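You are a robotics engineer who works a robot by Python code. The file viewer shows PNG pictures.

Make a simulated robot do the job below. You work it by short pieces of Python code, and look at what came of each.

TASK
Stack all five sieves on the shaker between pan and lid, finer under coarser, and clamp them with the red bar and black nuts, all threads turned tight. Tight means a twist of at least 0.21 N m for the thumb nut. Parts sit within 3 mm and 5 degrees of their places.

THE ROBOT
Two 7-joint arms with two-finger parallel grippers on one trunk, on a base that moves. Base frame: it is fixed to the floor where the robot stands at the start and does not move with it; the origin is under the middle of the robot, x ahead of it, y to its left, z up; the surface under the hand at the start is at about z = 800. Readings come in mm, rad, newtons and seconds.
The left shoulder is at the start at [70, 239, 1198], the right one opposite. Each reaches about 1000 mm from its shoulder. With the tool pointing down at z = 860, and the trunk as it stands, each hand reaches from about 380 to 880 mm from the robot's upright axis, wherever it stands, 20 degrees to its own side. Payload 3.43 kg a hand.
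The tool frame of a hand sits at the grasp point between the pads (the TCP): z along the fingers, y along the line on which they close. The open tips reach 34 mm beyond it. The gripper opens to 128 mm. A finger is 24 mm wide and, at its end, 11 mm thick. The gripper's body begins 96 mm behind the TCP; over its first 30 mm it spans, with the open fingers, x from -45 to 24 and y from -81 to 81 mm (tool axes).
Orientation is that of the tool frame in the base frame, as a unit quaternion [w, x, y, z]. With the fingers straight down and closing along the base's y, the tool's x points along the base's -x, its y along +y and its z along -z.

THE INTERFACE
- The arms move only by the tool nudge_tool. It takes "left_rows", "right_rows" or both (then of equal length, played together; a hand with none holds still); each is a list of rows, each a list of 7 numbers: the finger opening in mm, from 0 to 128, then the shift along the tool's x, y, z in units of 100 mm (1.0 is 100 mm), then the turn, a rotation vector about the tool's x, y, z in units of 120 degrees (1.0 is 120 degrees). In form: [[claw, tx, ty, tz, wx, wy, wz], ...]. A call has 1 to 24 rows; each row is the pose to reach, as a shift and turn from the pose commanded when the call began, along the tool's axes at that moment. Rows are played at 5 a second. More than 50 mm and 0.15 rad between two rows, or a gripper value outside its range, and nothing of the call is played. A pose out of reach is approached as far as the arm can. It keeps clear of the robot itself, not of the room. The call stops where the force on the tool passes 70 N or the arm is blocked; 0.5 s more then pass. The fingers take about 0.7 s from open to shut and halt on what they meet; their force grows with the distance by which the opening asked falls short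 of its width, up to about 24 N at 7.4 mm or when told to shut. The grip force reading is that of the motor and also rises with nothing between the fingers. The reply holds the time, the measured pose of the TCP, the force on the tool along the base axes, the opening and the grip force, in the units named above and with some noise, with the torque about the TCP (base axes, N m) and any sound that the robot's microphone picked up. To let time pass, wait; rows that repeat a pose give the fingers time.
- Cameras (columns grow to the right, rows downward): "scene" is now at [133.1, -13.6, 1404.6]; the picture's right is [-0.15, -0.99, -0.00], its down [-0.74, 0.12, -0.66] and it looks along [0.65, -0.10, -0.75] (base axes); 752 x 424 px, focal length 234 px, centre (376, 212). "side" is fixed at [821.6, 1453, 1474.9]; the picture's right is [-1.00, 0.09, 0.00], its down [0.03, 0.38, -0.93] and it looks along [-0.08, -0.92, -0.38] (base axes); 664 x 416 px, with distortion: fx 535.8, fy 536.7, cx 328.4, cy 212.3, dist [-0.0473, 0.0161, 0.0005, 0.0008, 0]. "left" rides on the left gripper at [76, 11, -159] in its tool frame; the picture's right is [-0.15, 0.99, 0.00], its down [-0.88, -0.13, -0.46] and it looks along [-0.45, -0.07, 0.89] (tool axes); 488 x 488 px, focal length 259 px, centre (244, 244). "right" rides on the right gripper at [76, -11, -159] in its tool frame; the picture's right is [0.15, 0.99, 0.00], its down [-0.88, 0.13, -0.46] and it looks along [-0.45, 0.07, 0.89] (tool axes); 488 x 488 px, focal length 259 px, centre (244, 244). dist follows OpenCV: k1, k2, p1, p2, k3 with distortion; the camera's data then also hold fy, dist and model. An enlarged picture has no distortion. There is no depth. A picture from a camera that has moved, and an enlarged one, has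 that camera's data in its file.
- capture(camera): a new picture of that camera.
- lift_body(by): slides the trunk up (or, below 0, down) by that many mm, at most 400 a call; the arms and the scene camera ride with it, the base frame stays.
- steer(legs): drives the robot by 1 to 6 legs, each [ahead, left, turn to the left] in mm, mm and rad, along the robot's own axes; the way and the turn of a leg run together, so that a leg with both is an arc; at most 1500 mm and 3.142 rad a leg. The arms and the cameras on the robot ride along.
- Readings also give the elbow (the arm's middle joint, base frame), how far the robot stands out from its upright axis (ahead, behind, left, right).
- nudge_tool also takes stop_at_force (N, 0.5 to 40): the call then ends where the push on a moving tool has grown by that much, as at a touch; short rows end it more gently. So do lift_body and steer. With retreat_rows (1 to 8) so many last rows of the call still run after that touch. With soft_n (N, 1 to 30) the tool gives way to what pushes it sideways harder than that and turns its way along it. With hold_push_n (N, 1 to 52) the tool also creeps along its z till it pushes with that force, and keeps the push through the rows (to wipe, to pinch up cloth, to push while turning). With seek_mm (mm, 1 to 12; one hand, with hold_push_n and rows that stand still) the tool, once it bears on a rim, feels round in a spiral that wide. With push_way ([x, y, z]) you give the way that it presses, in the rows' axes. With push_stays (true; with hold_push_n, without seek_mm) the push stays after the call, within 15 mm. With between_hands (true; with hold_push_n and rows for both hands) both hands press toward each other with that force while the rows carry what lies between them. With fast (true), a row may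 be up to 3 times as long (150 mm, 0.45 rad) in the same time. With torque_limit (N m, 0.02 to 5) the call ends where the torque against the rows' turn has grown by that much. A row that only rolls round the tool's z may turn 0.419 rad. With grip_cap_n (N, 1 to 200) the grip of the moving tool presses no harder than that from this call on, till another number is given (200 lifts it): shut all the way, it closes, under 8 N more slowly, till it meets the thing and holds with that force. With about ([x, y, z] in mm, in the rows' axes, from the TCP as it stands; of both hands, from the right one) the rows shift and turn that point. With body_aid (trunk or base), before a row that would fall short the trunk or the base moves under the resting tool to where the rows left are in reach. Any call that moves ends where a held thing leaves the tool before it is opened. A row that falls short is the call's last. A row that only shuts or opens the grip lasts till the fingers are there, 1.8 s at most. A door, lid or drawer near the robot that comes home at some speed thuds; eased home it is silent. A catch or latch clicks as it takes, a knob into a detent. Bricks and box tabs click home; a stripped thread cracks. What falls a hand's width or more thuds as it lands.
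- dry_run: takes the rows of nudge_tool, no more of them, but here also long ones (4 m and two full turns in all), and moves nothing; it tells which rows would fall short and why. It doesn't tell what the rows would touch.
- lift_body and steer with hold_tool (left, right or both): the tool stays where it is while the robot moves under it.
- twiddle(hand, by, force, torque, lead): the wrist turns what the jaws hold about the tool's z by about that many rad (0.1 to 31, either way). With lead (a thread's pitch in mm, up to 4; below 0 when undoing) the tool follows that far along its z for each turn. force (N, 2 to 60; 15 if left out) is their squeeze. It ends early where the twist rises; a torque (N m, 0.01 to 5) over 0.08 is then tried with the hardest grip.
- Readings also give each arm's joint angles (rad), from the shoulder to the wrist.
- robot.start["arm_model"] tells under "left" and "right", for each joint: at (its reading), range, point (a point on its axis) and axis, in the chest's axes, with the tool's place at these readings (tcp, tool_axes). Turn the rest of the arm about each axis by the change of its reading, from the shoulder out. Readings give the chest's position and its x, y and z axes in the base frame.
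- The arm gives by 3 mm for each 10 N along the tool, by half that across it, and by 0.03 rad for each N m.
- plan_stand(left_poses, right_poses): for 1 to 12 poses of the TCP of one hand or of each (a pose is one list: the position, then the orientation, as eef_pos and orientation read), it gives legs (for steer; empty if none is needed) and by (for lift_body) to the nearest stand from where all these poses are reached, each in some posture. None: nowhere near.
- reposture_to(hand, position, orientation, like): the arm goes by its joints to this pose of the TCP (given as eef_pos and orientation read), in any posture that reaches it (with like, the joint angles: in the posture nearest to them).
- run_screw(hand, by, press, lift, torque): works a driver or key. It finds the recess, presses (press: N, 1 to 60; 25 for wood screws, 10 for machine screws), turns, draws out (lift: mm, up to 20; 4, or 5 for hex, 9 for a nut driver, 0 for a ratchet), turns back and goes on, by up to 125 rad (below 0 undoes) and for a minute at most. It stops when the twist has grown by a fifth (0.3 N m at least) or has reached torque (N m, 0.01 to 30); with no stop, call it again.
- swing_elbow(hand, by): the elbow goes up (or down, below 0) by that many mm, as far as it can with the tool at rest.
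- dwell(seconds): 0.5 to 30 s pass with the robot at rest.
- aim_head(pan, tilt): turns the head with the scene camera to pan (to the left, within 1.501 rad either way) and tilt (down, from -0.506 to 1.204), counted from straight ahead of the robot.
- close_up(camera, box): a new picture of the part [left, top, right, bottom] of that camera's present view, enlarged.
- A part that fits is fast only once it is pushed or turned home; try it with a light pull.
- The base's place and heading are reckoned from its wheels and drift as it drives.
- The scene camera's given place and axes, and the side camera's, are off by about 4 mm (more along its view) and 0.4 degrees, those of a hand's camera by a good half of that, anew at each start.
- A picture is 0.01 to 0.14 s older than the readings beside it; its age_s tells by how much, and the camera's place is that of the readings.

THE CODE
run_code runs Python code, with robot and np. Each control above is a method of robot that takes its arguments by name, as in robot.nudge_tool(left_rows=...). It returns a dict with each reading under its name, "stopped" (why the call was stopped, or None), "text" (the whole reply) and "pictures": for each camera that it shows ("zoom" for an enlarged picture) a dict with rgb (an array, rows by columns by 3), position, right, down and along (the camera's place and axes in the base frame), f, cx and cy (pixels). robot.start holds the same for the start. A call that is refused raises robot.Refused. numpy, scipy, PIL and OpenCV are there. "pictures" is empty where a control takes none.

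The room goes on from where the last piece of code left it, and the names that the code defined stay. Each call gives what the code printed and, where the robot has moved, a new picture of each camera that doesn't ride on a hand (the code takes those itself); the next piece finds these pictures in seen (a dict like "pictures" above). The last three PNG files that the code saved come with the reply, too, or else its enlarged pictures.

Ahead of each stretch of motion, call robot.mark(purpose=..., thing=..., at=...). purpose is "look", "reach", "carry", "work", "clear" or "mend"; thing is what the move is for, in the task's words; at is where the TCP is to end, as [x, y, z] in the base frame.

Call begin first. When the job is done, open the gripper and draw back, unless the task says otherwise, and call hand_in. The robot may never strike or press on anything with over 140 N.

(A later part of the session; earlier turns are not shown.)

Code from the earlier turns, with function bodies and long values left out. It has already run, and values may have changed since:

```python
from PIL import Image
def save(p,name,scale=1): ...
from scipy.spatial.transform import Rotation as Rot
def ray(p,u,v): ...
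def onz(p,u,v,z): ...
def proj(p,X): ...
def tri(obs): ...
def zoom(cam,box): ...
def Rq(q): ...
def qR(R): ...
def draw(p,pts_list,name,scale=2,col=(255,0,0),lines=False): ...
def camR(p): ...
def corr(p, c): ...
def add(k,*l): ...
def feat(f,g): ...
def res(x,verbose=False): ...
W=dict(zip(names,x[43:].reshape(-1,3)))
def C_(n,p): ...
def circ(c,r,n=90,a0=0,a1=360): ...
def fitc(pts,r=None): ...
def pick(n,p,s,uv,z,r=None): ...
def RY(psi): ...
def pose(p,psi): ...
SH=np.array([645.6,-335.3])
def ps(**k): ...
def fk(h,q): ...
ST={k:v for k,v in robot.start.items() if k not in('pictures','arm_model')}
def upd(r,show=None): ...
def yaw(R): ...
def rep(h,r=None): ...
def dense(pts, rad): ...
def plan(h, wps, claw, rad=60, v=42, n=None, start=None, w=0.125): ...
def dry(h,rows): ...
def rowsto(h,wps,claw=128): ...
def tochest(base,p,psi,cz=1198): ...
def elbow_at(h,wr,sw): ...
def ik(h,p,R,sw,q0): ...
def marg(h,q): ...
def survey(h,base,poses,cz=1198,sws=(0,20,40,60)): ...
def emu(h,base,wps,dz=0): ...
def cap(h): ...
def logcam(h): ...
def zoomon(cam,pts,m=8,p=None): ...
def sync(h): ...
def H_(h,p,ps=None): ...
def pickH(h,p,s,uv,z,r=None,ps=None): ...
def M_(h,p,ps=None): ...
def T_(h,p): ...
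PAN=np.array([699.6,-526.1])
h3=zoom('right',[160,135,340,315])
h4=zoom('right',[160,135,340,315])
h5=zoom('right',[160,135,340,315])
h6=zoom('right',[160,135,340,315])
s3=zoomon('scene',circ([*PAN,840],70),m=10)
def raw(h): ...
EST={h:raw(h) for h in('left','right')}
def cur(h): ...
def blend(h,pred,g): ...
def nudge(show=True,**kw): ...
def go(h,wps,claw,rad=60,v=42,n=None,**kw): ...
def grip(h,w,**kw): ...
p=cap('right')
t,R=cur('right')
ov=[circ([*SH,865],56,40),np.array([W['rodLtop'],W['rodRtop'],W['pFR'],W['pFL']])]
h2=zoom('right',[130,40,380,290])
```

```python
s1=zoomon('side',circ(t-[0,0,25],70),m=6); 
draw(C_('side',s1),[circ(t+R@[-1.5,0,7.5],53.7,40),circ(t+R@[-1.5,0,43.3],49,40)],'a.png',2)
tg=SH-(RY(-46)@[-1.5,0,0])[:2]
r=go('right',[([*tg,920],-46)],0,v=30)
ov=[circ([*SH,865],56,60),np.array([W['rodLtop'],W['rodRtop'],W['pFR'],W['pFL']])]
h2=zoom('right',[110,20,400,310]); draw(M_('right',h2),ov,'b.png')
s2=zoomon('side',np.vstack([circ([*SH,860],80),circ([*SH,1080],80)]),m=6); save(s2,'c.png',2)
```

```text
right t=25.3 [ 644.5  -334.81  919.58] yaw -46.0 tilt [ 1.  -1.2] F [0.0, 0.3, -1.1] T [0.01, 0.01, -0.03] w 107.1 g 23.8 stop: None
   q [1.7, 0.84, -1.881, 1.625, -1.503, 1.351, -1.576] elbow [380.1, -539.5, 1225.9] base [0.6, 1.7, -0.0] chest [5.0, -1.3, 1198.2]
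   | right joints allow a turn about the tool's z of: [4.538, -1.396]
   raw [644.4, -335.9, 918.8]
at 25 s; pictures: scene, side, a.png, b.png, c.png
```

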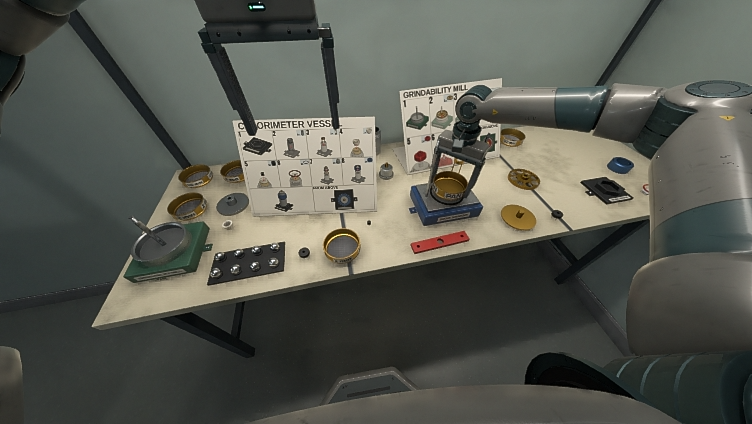

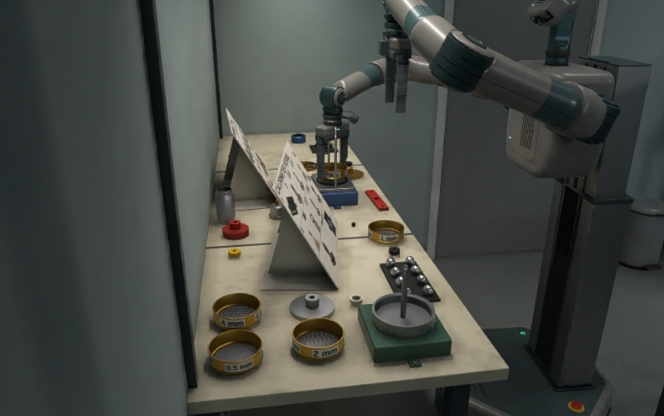

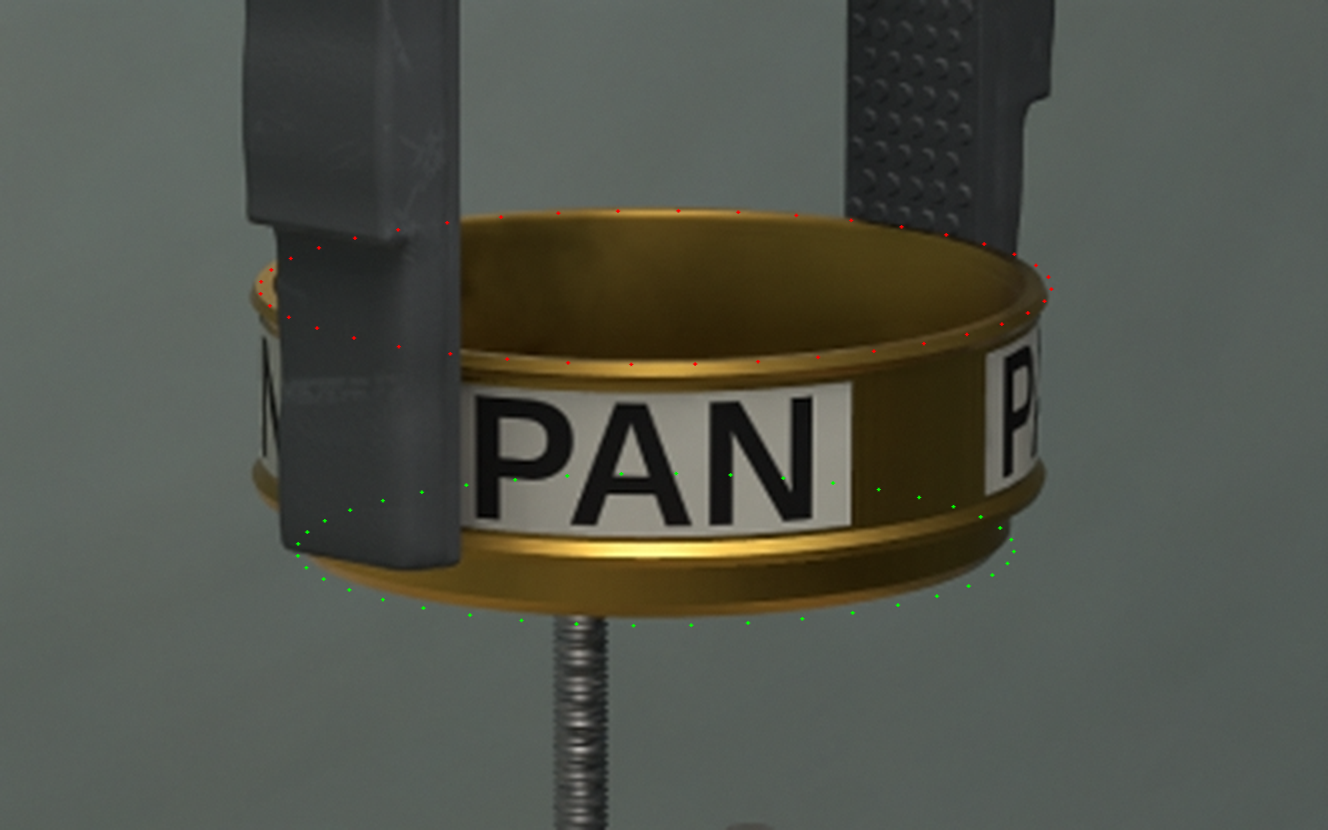

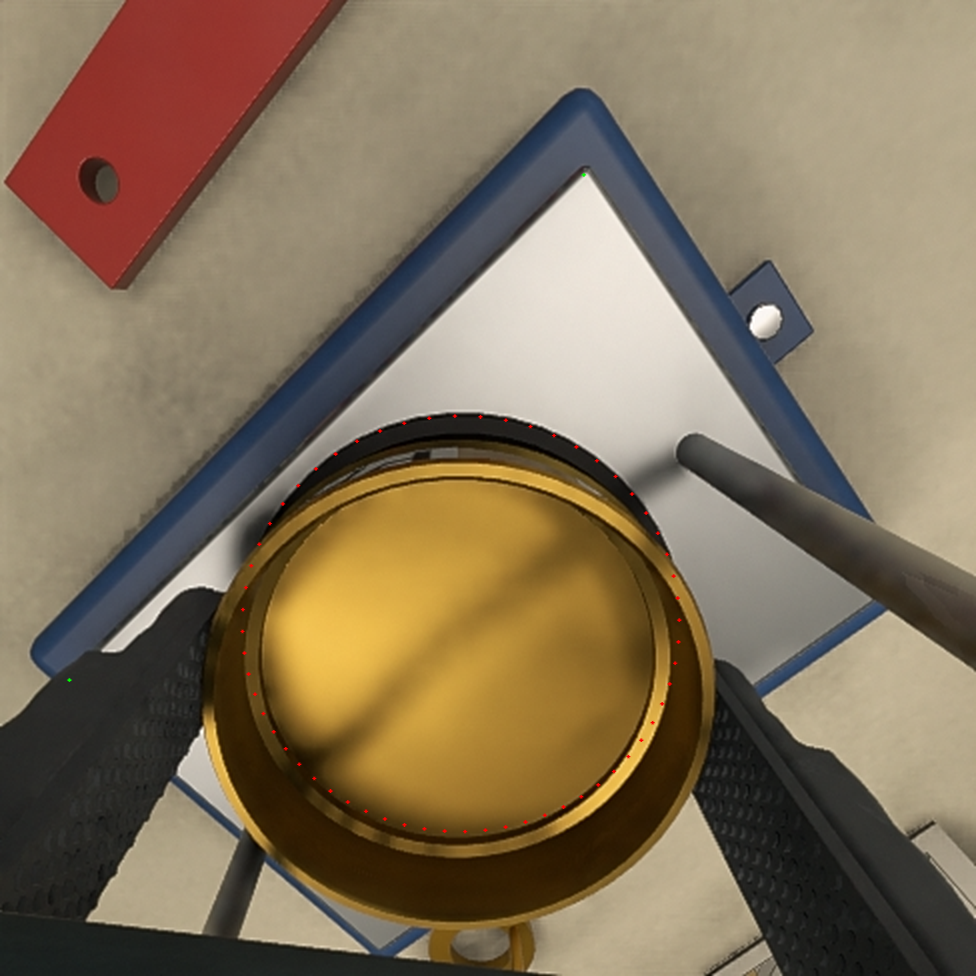

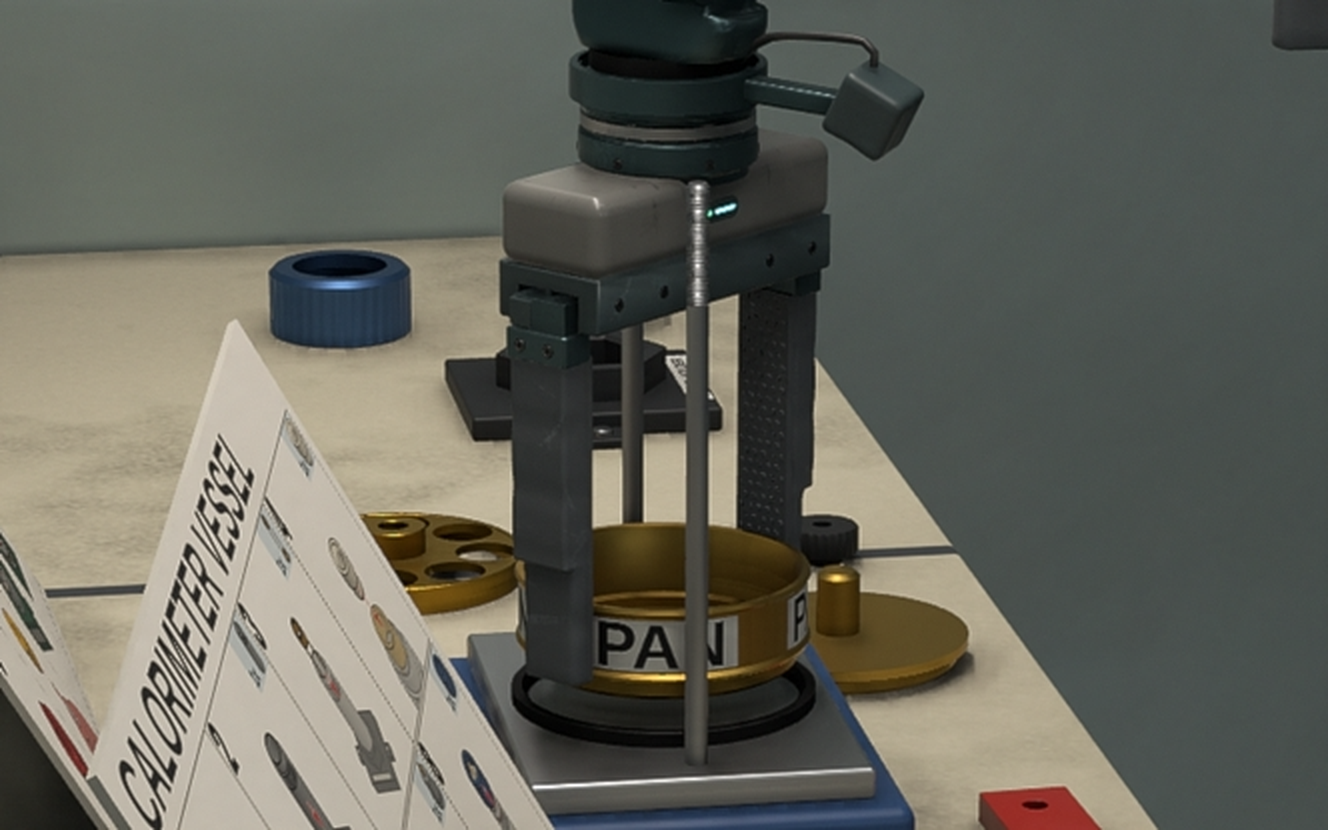

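```python
def lower(h,xy,z,psi,claw=0,step=3.0,F=4,**kw):
    t0,Rc=cur(h); n=min(24,max(2,int(np.ceil((t0[2]-z)/step)))); rows=[]
    rv=Rot.from_matrix(Rc.T@RY(psi)).as_rotvec()/np.radians(120)
    for i in range(1,n+1):
        a=min(1,i/2); p=np.array([*(t0[:2]+(np.array(xy)-t0[:2])*a),t0[2]+(z-t0[2])*i/n])
        rows.append([claw,*map(float,Rc.T@(p-t0)/100),*map(float,rv*a)])
    return nudge(**{h+'_rows':rows},stop_at_force=F,**kw)
r=lower('right',tg+[-0.3,0],899,-46)
s2=zoomon('side',np.vstack([circ([*SH,860],75),circ([*SH,910],75)]),m=6); save(s2,'a.png',1.5)
s3=zoomon('scene',np.vstack([circ([*SH,860],75),circ([*SH,910],75)]),m=6); save(s3,'b.png',1.5)
```

```text
right t=27.4 [ 643.5 -335.7  903.5] yaw -45.9 tilt [ 1.8 -0.8] F [1.1, 0.1, -0.9] T [0.05, 0.01, -0.02] w 107.1 g 24.5 stop: stopped in row 7 (right hand): the force on the tool changed by as much as was asked; the commanded pose now lies on the row's line, as far along as the tool got
   q [1.674, 0.838, -1.881, 1.62, -1.518, 1.33, -1.576] elbow [379.6, -536.6, 1218.1] base [0.6, 1.7, -0.0] chest [5.1, -1.3, 1198.1]
   | right joints allow a turn about the tool's z of: [4.538, -1.396]
   | stopped in row 7 (right hand): the force on the tool changed by as much as was asked; the commanded pose now lies on the row's line, as far along as the tool got
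   raw [643.5, -335.7, 903.5]
at 27 s; pictures: scene, side, a.png, b.png
```

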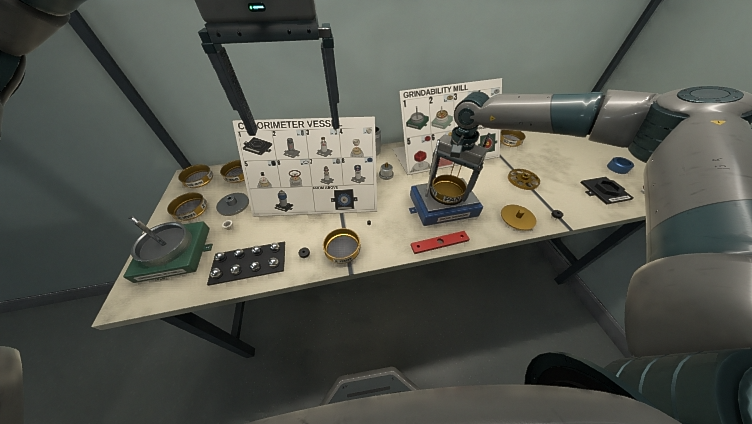

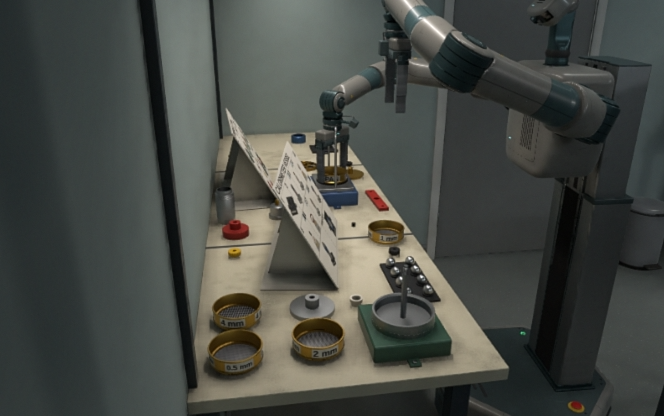

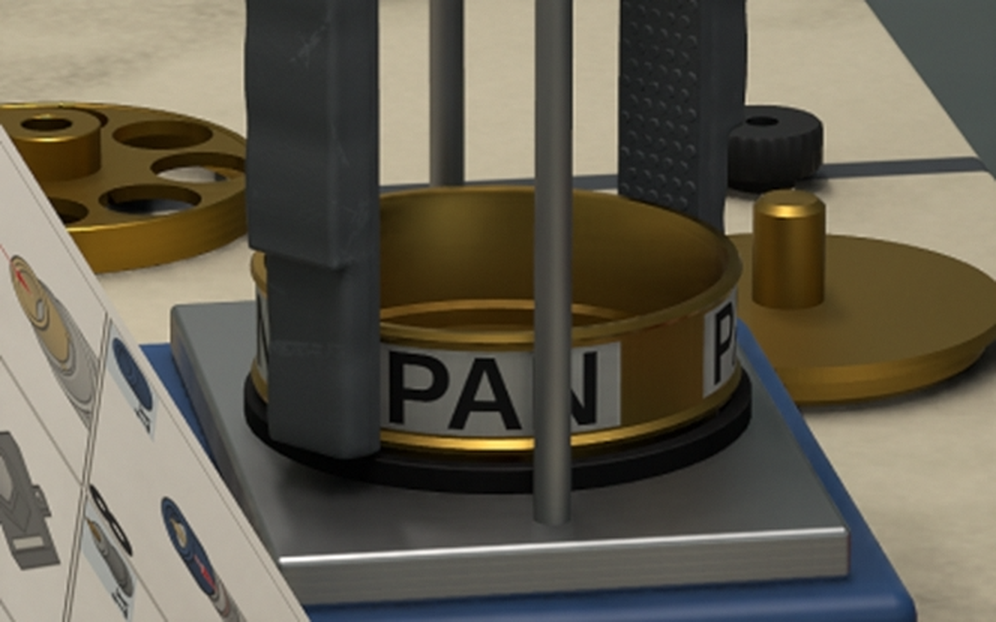

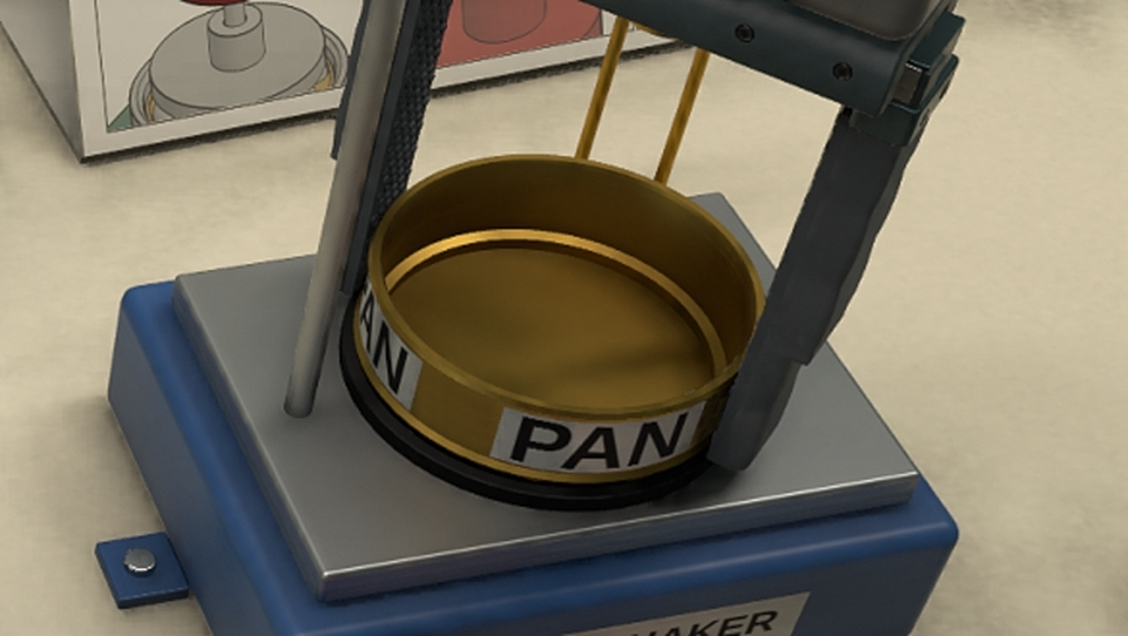

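```python
robot.mark(purpose='clear',thing='pan',at=[645,-335,1150])
r=grip('right',122)
r=go('right',[([*SH,1150],-46)],(122,128),v=42)
p=cap('right'); h2=zoomon('right',circ([*SH,895.5],70),p=p); draw(M_('right',h2),[circ([*SH,895.5],53.7,40)],'a.png',1.5)
seq1=[([915,560,1130],10),([926,561,843],10),([910,550,1150],10),([*SH,1150],-40),([*SH,955],-46),([*SH,1140],-46),([540,-100,1100],-40),([521,23,843],-40),([521,23,900],-40),([560,-150,1140],-40)]
seq2=[([760,533,1150],10),([760,533,843],10),([760,533,1150],10),([933,411,1150],5),([933,411,843],5),([933,411,1150],5),([*SH,1150],-40)]
for B in [(180,60,-22),(150,60,-20),(130,90,-30),(180,100,-22),(200,20,0),(170,50,-12)]:
    print(B,emu('left',B,seq1),'|',emu('left',B,seq2))
```

```text
right t=27.9 [ 643.61 -335.67  903.39] yaw -45.8 tilt [ 1.8 -0.8] F [0.1, 0.2, 0.2] T [0.0, -0.03, 0.01] w 122.0 g 0.0 stop: None
   q [1.674, 0.836, -1.881, 1.616, -1.517, 1.33, -1.578] elbow [377.6, -534.7, 1219.3] base [0.6, 1.7, -0.0] chest [4.9, -1.3, 1198.2]
   | right joints allow a turn about the tool's z of: [4.538, -1.396]
   raw [643.8, -335.6, 903.2]
right t=30.1 [ 645.77 -335.41 1150.35] yaw -45.9 tilt [0.9 0.4] F [-0.7, -0.2, 0.3] T [-0.02, -0.04, 0.03] w 126.2 g 0.0 stop: None
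   q [2.014, 0.792, -1.763, 1.496, -1.276, 1.717, -1.646] elbow [367.1, -522.5, 1331.2] base [0.6, 1.7, -0.0] chest [4.9, -1.3, 1197.9]
   | right joints allow a turn about the tool's z of: [4.887, -1.396]
   raw [646.1, -335.6, 1151.0]
(180, 60, -22) left hand would fall short: row 9 (row 9: joint 4 at its end (1 is at the shoulder); short by 28.0 mm and 0.0 rad; another posture of the arm reaches the last pose; with body_aid the robot looks for a place from which the rows are in reach) | left hand would fall short: row 1, 2, 7 (row 1: joint 1, 6 at its end (1 is at the shoulder); short by 107.0 mm and 0.105 rad; another posture of the arm reaches the last pose; with body_aid the robot looks for a place from which the rows are in reach)
(150, 60, -20) every row is in reach | every row is in reach
(130, 90, -30) every row is in reach | left hand would fall short: row 1, 2, 3, 4 (row 1: joint 1, 6 at its end (1 is at the shoulder); short by 179.0 mm and 0.192 rad; another posture of the arm reaches the last pose; with body_aid the robot looks for a place from which the rows are in reach)
(180, 100, -22) left hand would fall short: row 6 (row 6: the arm would meet the other arm; short by 53.0 mm and 0.0 rad; another posture of the arm reaches the last pose; with body_aid the robot looks for a place from which the rows are in reach) | left hand would fall short: row 1, 2, 7 (row 1: joint 1, 6 at its end (1 is at the shoulder); short by 58.0 mm and 0.052 rad; another posture of the arm reaches the last pose; with body_aid the robot looks for a place from which the rows are in reach)
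(200, 20, 0) left hand would fall short: row 4, 5, 6, 7 (row 4: the arm would meet the robot's body; short by 69.0 mm and 0.07 rad; another posture of the arm reaches the last pose; with body_aid the robot looks for a place from which the rows are in reach) | left hand would fall short: row 7 (row 7: the arm would meet the robot's body; short by 70.0 mm and 0.07 rad; no clear posture reaches the last pose from here; it does with the base 0.0 mm ahead and -100.0 to the left; it does with the tool turned by [-0.401, 0.332, 0.0] rad about the base axes; with body_aid the robot looks for a place from which the rows are in reach)
(170, 50, -12) left hand would fall short: row 4, 5, 6 (row 4: the arm would meet the other arm; short by 30.0 mm and 0.035 rad; another posture of the arm reaches the last pose; with body_aid the robot looks for a place from which the rows are in reach) | left hand would fall short: row 7 (row 7: the arm would meet the other arm; short by 37.0 mm and 0.035 rad; the last pose is in reach with the trunk moved by 150.0 mm; with body_aid the robot looks for a place from which the rows are in reach)
at 30 s; pictures: scene, side, a.png
```

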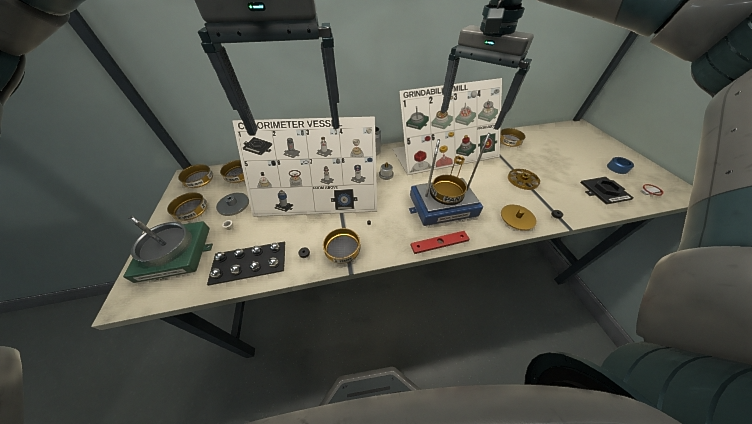

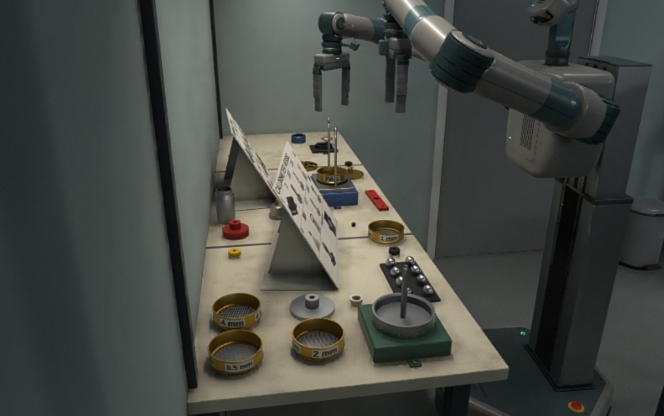

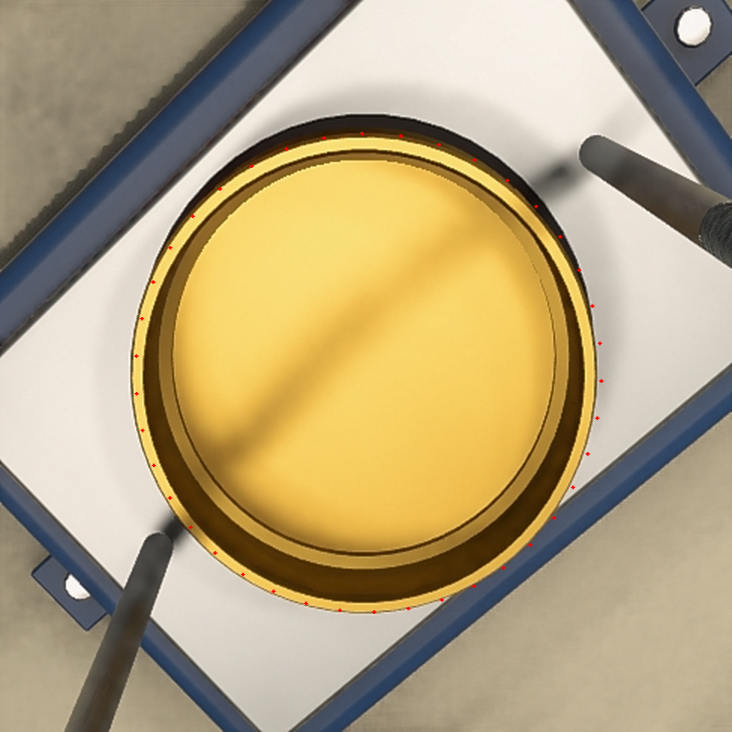

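```python
def steer(legs,**kw):
    r=upd(robot.steer(legs=legs,**kw))
    for h in EST: EST[h]=raw(h)
    rep('right',r); rep('left'); return r
robot.mark(purpose='reach',thing='0.2 mm sieve',at=[995,-784,843])
r=steer([[275,-380,0]])
p=cap('right'); S02=np.array([994.7,-783.6])
draw(M_('right',p),[circ([*S02,833.5],53.7,40),np.array([W['knob'],W['nut2']])],'a.png')
h2=zoomon('right',circ([*S02,833.5],70),p=p); draw(M_('right',h2),[circ([*S02,833.5],53.7,40)],'b.png',2)
```

```text
right t=33.3 [ 913. -724. 1150.] yaw -46.5 tilt [ 1.8 -0.8] F [-0.1, 0.7, -0.7] T [-0.04, 0.04, -0.02] w 126.2 g 0.1 stop: None
   q [2.012, 0.792, -1.763, 1.494, -1.276, 1.717, -1.646] elbow [630.2, -905.9, 1329.3] base [271.6, -381.3, -0.013] chest [276.4, -384.6, 1197.7]
left t=33.3 [ 790.8 -328.5 1228.4] yaw -0.6 tilt [-2.  0.] F [0.4, -0.5, 0.4] T [0.02, -0.01, 0.01] w 127.9 g 0.0 stop: None
   q [1.923, 0.386, -1.299, 1.737, -1.162, 1.897, -1.676] elbow [723.5, -15.1, 1347.2] base [271.6, -381.3, -0.013] chest [276.4, -384.6, 1197.7]
at 33 s; pictures: scene, side, a.png, b.png
```

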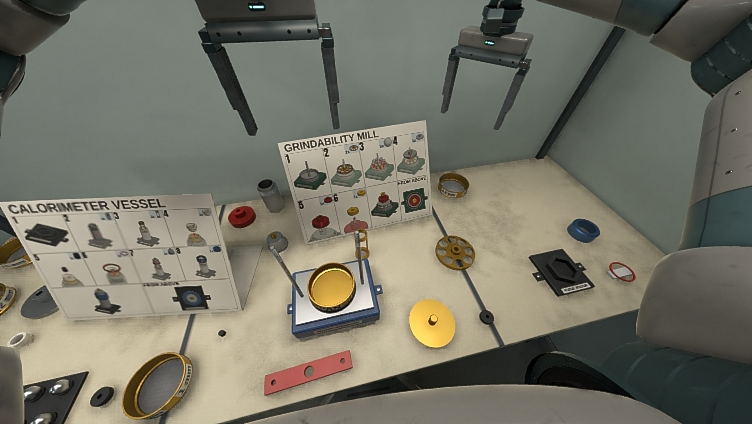

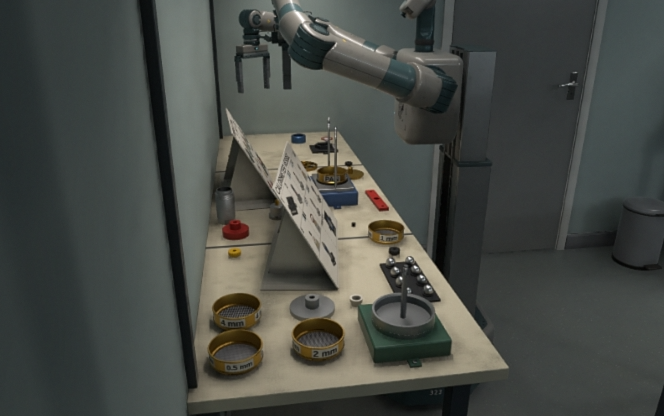

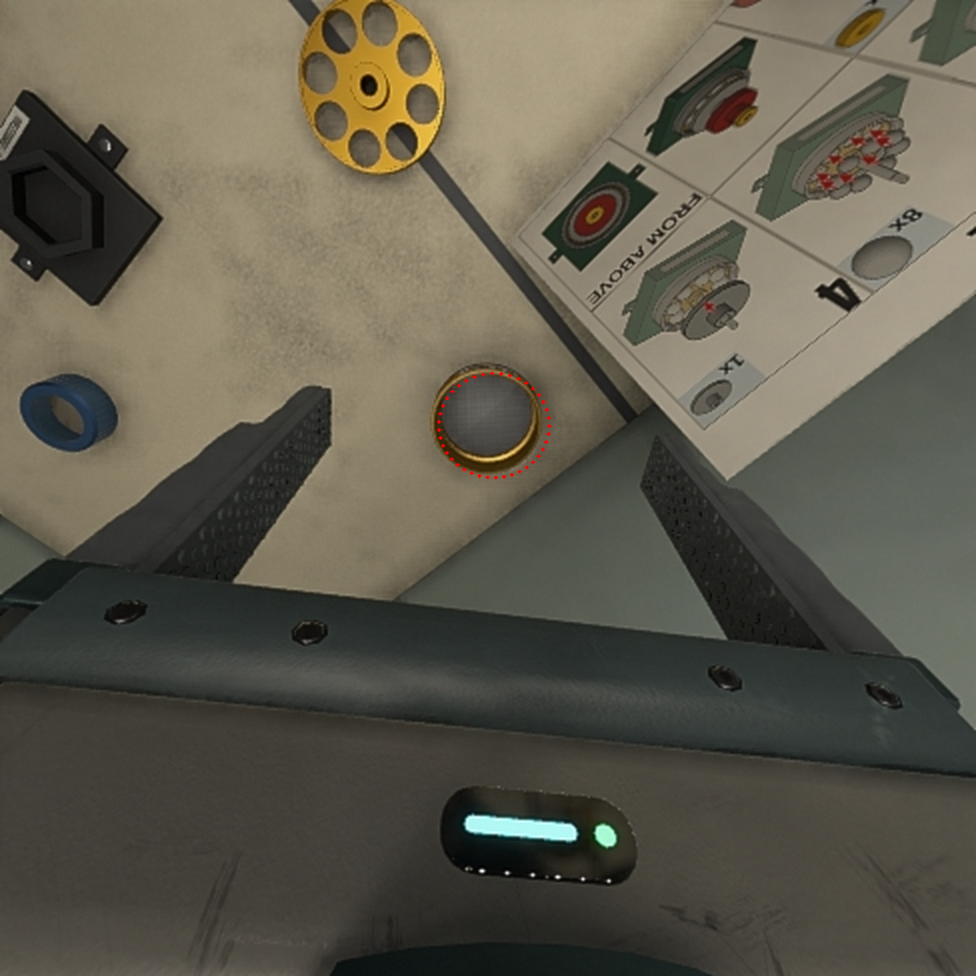

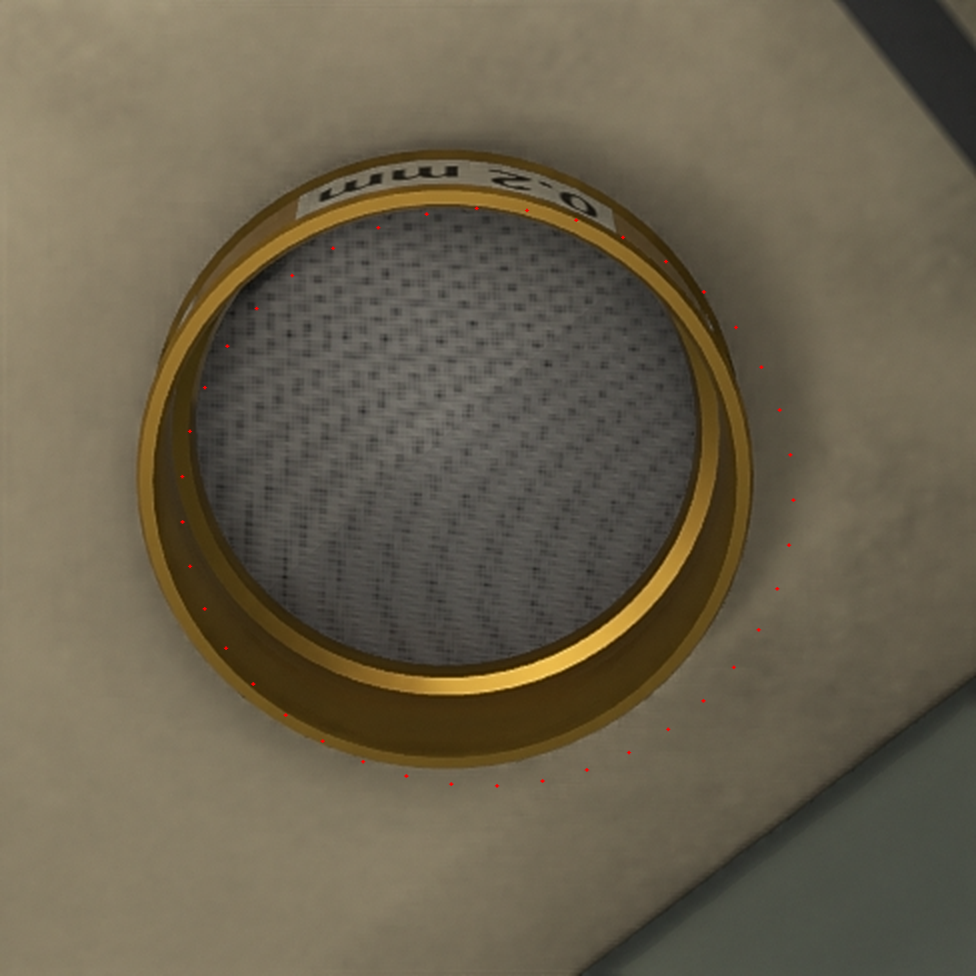

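```python
def pickM(h,p,s,uv,z,r=None):
    q=M_(h,p); return fitc([onz(q,u/s,v/s,z) for u,v in uv],r)
c,e=pickM('right',h2,2,[(137,476),(445,189),(753,476),(445,769),(224,681),(666,681)],833); print(c,e)
S02=c[:2]; q=M_('right',p)
print('wall',onz(M_('right',h2),582/2,974/2,798),onz(M_('right',h2),975/2,677/2,798),'poster',onz(q,729/2,480/2,1062),onz(q,516/2,235/2,798))
wp=[([S02[0]-12,S02[1]-12,1090],-14),([*S02,930],-12),([*S02,843],-12)]
rows,ab=plan('right',wp,128,rad=50,v=38); print(ab); print(dry('right',rows))
```

```text
[ 987.59 -787.53   53.8 ] 0.11711626977430474
wall [1096.63 -838.01  798.  ] [1090.81 -738.04  798.  ] poster [1026.38 -652.58 1062.  ] [ 874.06 -664.67  798.  ]
[[ 916.39 -728.1  1146.75  -44.75]
 [ 926.58 -740.39 1136.98  -39.46]
 [ 940.16 -756.77 1123.97  -32.41]
 [ 953.58 -772.89 1110.64  -25.35]
 [ 965.19 -785.87 1093.74  -18.3 ]
 [ 975.29 -794.95 1066.66  -13.75]
 [ 980.11 -795.   1029.69  -13.25]
 [ 982.9  -792.21  992.47  -12.78]
 [ 985.47 -789.65  955.22  -12.28]
 [ 987.05 -788.06  917.85  -12.  ]
 [ 987.59 -787.53  880.43  -12.  ]
 [ 987.59 -787.53  852.36  -12.  ]
 [ 987.59 -787.53  843.    -12.  ]]
every row is in reach
at 33 s; pictures: scene, side
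```

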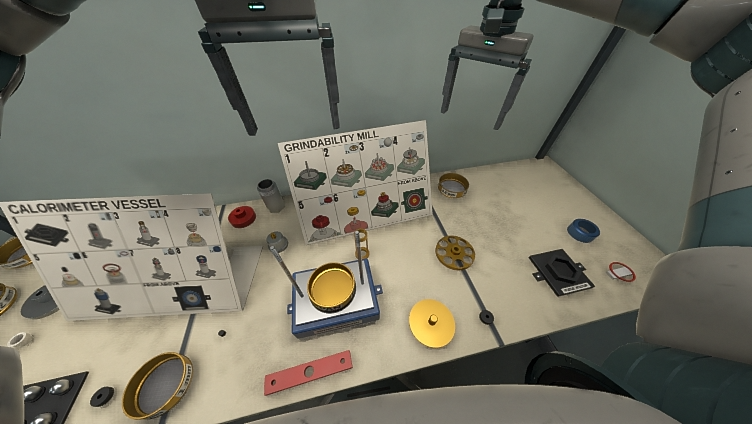

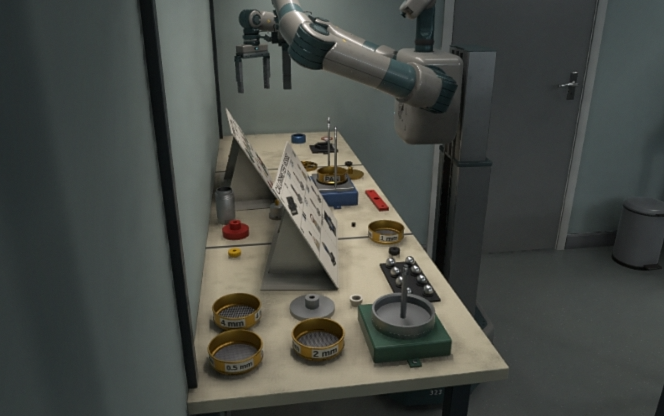

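```python
wp[-1]=([*S02,842],-12)
r=go('right',wp,128,rad=50,v=38)
HB={'right':[160,135,340,315],'left':[150,135,330,315]}
h3=zoom('right',HB['right'])
draw(T_('right',h3),[circ([0,0,cur('right')[0][2]-833.5],53.7,40)],'a.png',1.5)
```

```text
right t=36.4 [ 987.87 -787.48  842.  ] yaw -12.0 tilt [0.1 0.7] F [0.5, 0.0, 0.0] T [-0.01, 0.0, 0.0] w 126.2 g 0.0 stop: None
   q [1.52, 0.733, -1.824, 1.171, -1.492, 1.288, -2.512] elbow [672.8, -892.3, 1170.5] base [271.6, -381.3, -0.011] chest [276.3, -384.1, 1197.8]
   | right joints allow a turn about the tool's z of: [5.585, -0.349]
   raw [988.4, -787.4, 842.0]
at 36 s; pictures: scene, side, a.png
```

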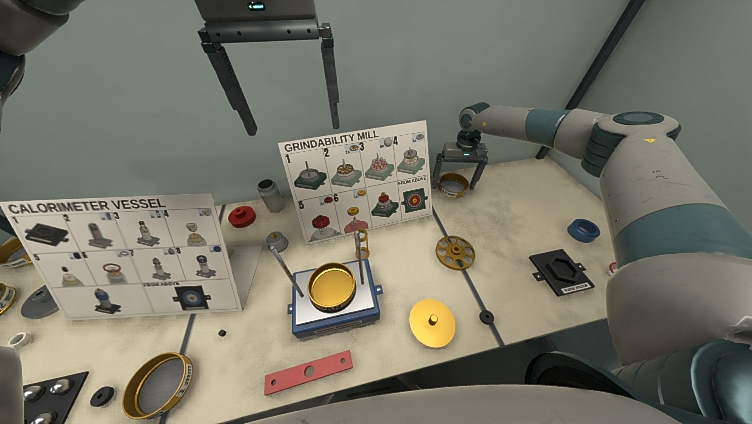

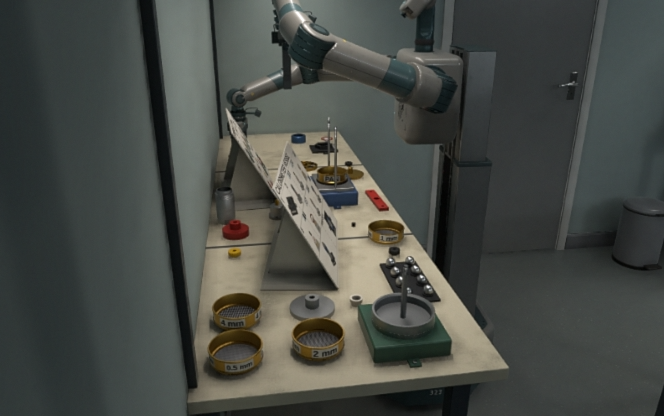

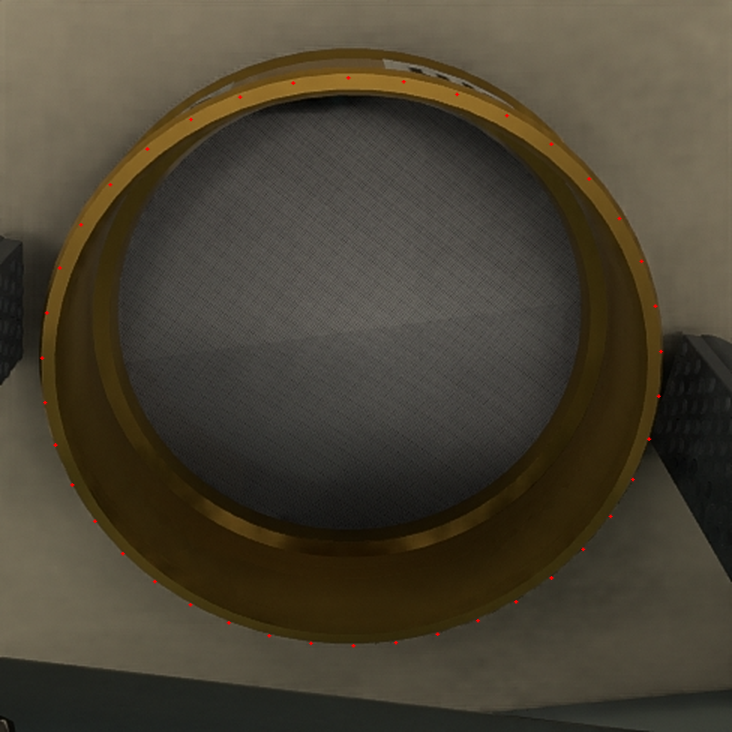

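```python
r=grip('right',0)
B=(150,60,-20)
def rz(a): return Rot.from_euler('z',a,degrees=True).as_matrix()[:2,:2]
b0=ST['robot x, y, heading']; hd=np.degrees(b0[2])
cp=rz(hd)@rz(-B[2])@(SH-B[:2])+b0[:2]; print(cp)
wp=[([*S02,900],-12),([S02[0]-15,S02[1],1150],-18),([*cp,1150],-46-B[2]+hd)]
rows,ab=plan('right',wp,0,rad=[25,100],v=32); print(len(rows),dry('right',rows))
if 105<ST['right_grip_width']<107.35:
    robot.mark(purpose='carry',thing='0.2 mm sieve',at=[645,-335,931])
    r=nudge(right_rows=rows)
h3=zoom('right',HB['right'])
draw(T_('right',h3),[circ([0,0,8.5],53.7,40)],'a.png',1.5)
```

```text
right t=37.3 [ 987.92 -787.56  842.  ] yaw -12.0 tilt [-0.6  1.2] F [-0.3, 0.4, -0.4] T [-0.02, -0.06, -0.04] w 107.7 g 23.8 stop: None
   q [1.518, 0.735, -1.822, 1.171, -1.491, 1.288, -2.513] elbow [672.8, -892.3, 1170.5] base [271.6, -381.3, -0.011] chest [276.3, -384.1, 1197.8]
   | right joints allow a turn about the tool's z of: [5.585, -0.349]
   raw [988.0, -787.7, 842.0]
[ 870.25 -589.85]
18 every row is in reach
at 37 s; pictures: scene, side, a.png
```

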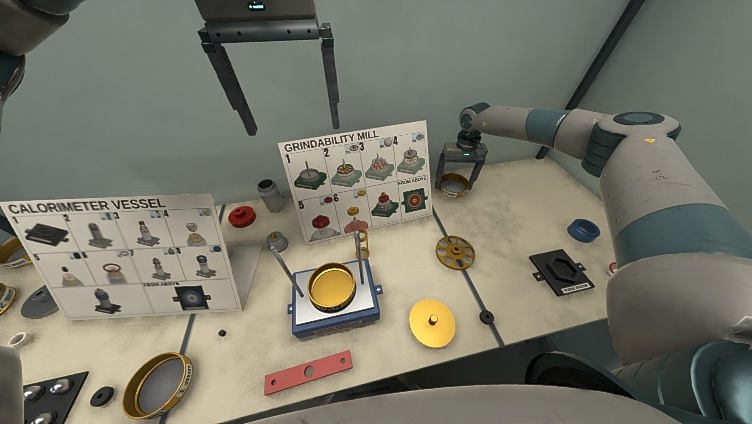

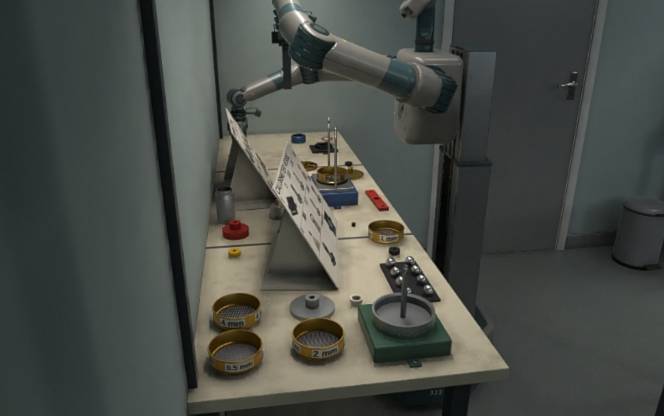

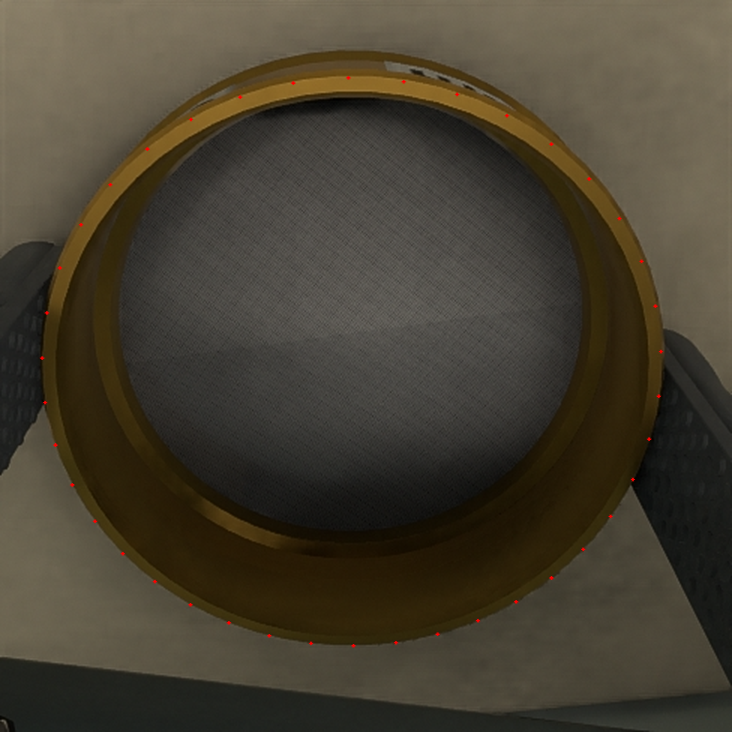

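```python
robot.mark(purpose='carry',thing='0.2 mm sieve',at=[645,-335,931])
r=nudge(right_rows=[[0,0,0,-z/100,0,0,0] for z in (3,10,20,30,35)])
h4=zoom('right',HB['right'])
Image.fromarray(np.hstack([draw(T_('right',h),[circ([0,0,8.5],53.7,40)],None,1.5) for h in (h3,h4)])).save('a.png')
```

```text
right t=38.8 [ 987.71 -787.85  876.93] yaw -12.0 tilt [-0.9  2.3] F [0.7, -0.2, -1.2] T [0.05, 0.02, 0.02] w 107.7 g 24.0 stop: None
   q [1.569, 0.749, -1.808, 1.199, -1.48, 1.344, -2.505] elbow [671.2, -895.6, 1190.6] base [271.6, -381.3, -0.011] chest [276.3, -384.1, 1197.8]
   | right joints allow a turn about the tool's z of: [5.585, -0.349]
   raw [987.3, -788.3, 876.8]
at 39 s; pictures: scene, side, a.png
```

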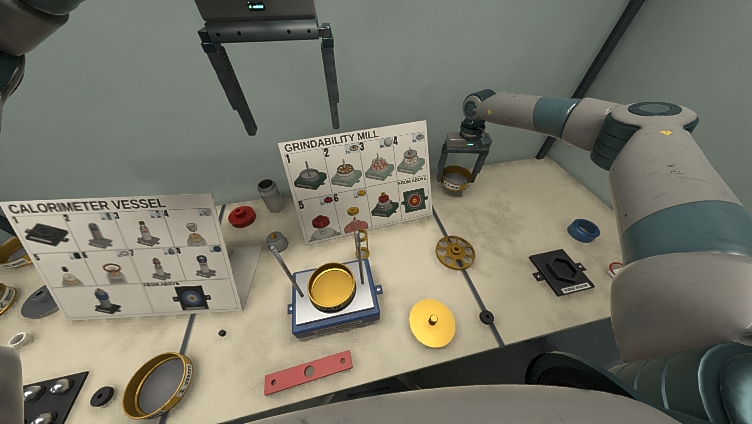

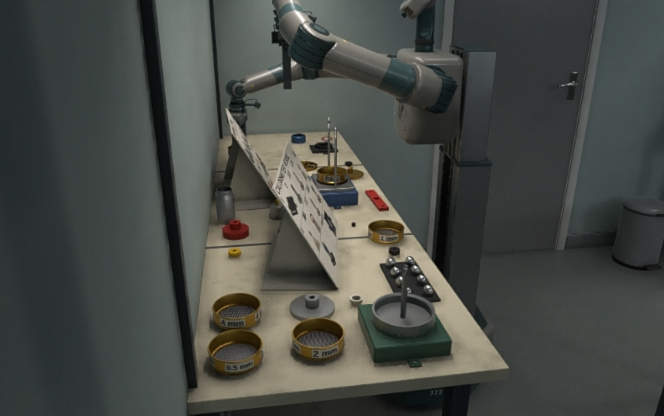

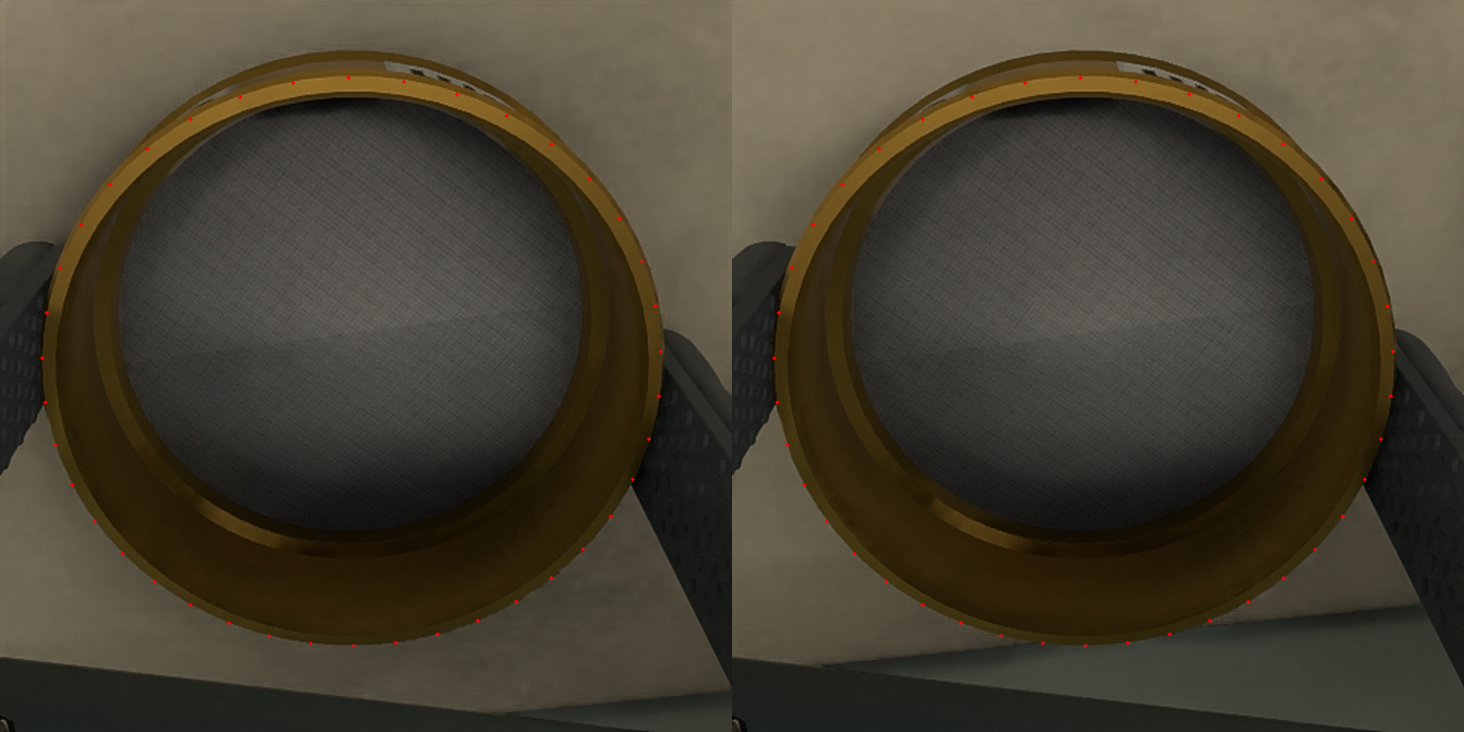

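```python
r=go('right',wp[1:],0,rad=100,v=32)
def legto(B):
    b0=ST['robot x, y, heading']; th=np.radians(B[2])-b0[2]; d=rz(-np.degrees(b0[2]))@(np.array(B[:2])-b0[:2])
    V=np.eye(2) if abs(th)<1e-4 else np.array([[np.sin(th),-(1-np.cos(th))],[1-np.cos(th),np.sin(th)]])/th
    return [*map(float,np.linalg.solve(V,d)),float(th)]
if not r['stopped'] and ST['right_grip_width']>100:
    lg=legto((145,57,-20)); print(lg)
    r=steer([lg])
p=cap('right')
ov=[circ([*SH,895.5],53.7,40),np.array([W['rodLtop'],W['rodRtop'],W['pFR'],W['pFL'],W['knob'],W['hC']])]
draw(M_('right',p),ov,'a.png')
```

```text
right t=42.6 [ 869.92 -589.17 1150.07] yaw -26.6 tilt [-1.  -1.2] F [-0.3, 0.9, -1.8] T [0.0, -0.02, -0.03] w 107.7 g 23.7 stop: None
   q [2.0, 0.644, -1.695, 1.691, -1.22, 1.669, -1.649] elbow [666.4, -853.8, 1346.7] base [271.6, -381.3, -0.011] chest [275.7, -383.2, 1199.5]
   | right joints allow a turn about the tool's z of: [5.061, -1.396]
   raw [869.3, -587.9, 1150.2]
[-204.00682311567806, 410.4988755285516, -0.3380658503988659]
right t=46.0 [ 640.3 -339.7 1149.8] yaw -46.2 tilt [-1.6 -3.7] F [0.3, -0.2, -0.8] T [0.01, 0.0, -0.01] w 107.7 g 24.2 stop: None
   q [2.0, 0.644, -1.695, 1.689, -1.22, 1.669, -1.649] elbow [357.3, -522.6, 1344.3] base [143.4, 53.3, -0.357] chest [149.4, 53.3, 1198.8]
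left t=46.0 [ 652.9  -66.9 1229.1] yaw -20.3 tilt [0.4 2. ] F [-0.6, 0.6, 0.4] T [-0.01, 0.03, -0.01] w 127.9 g 0.1 stop: None
   q [1.923, 0.387, -1.299, 1.74, -1.162, 1.895, -1.676] elbow [696.9, 247.8, 1348.7] base [143.4, 53.3, -0.357] chest [149.4, 53.3, 1198.8]
at 46 s; pictures: scene, side, a.png
```

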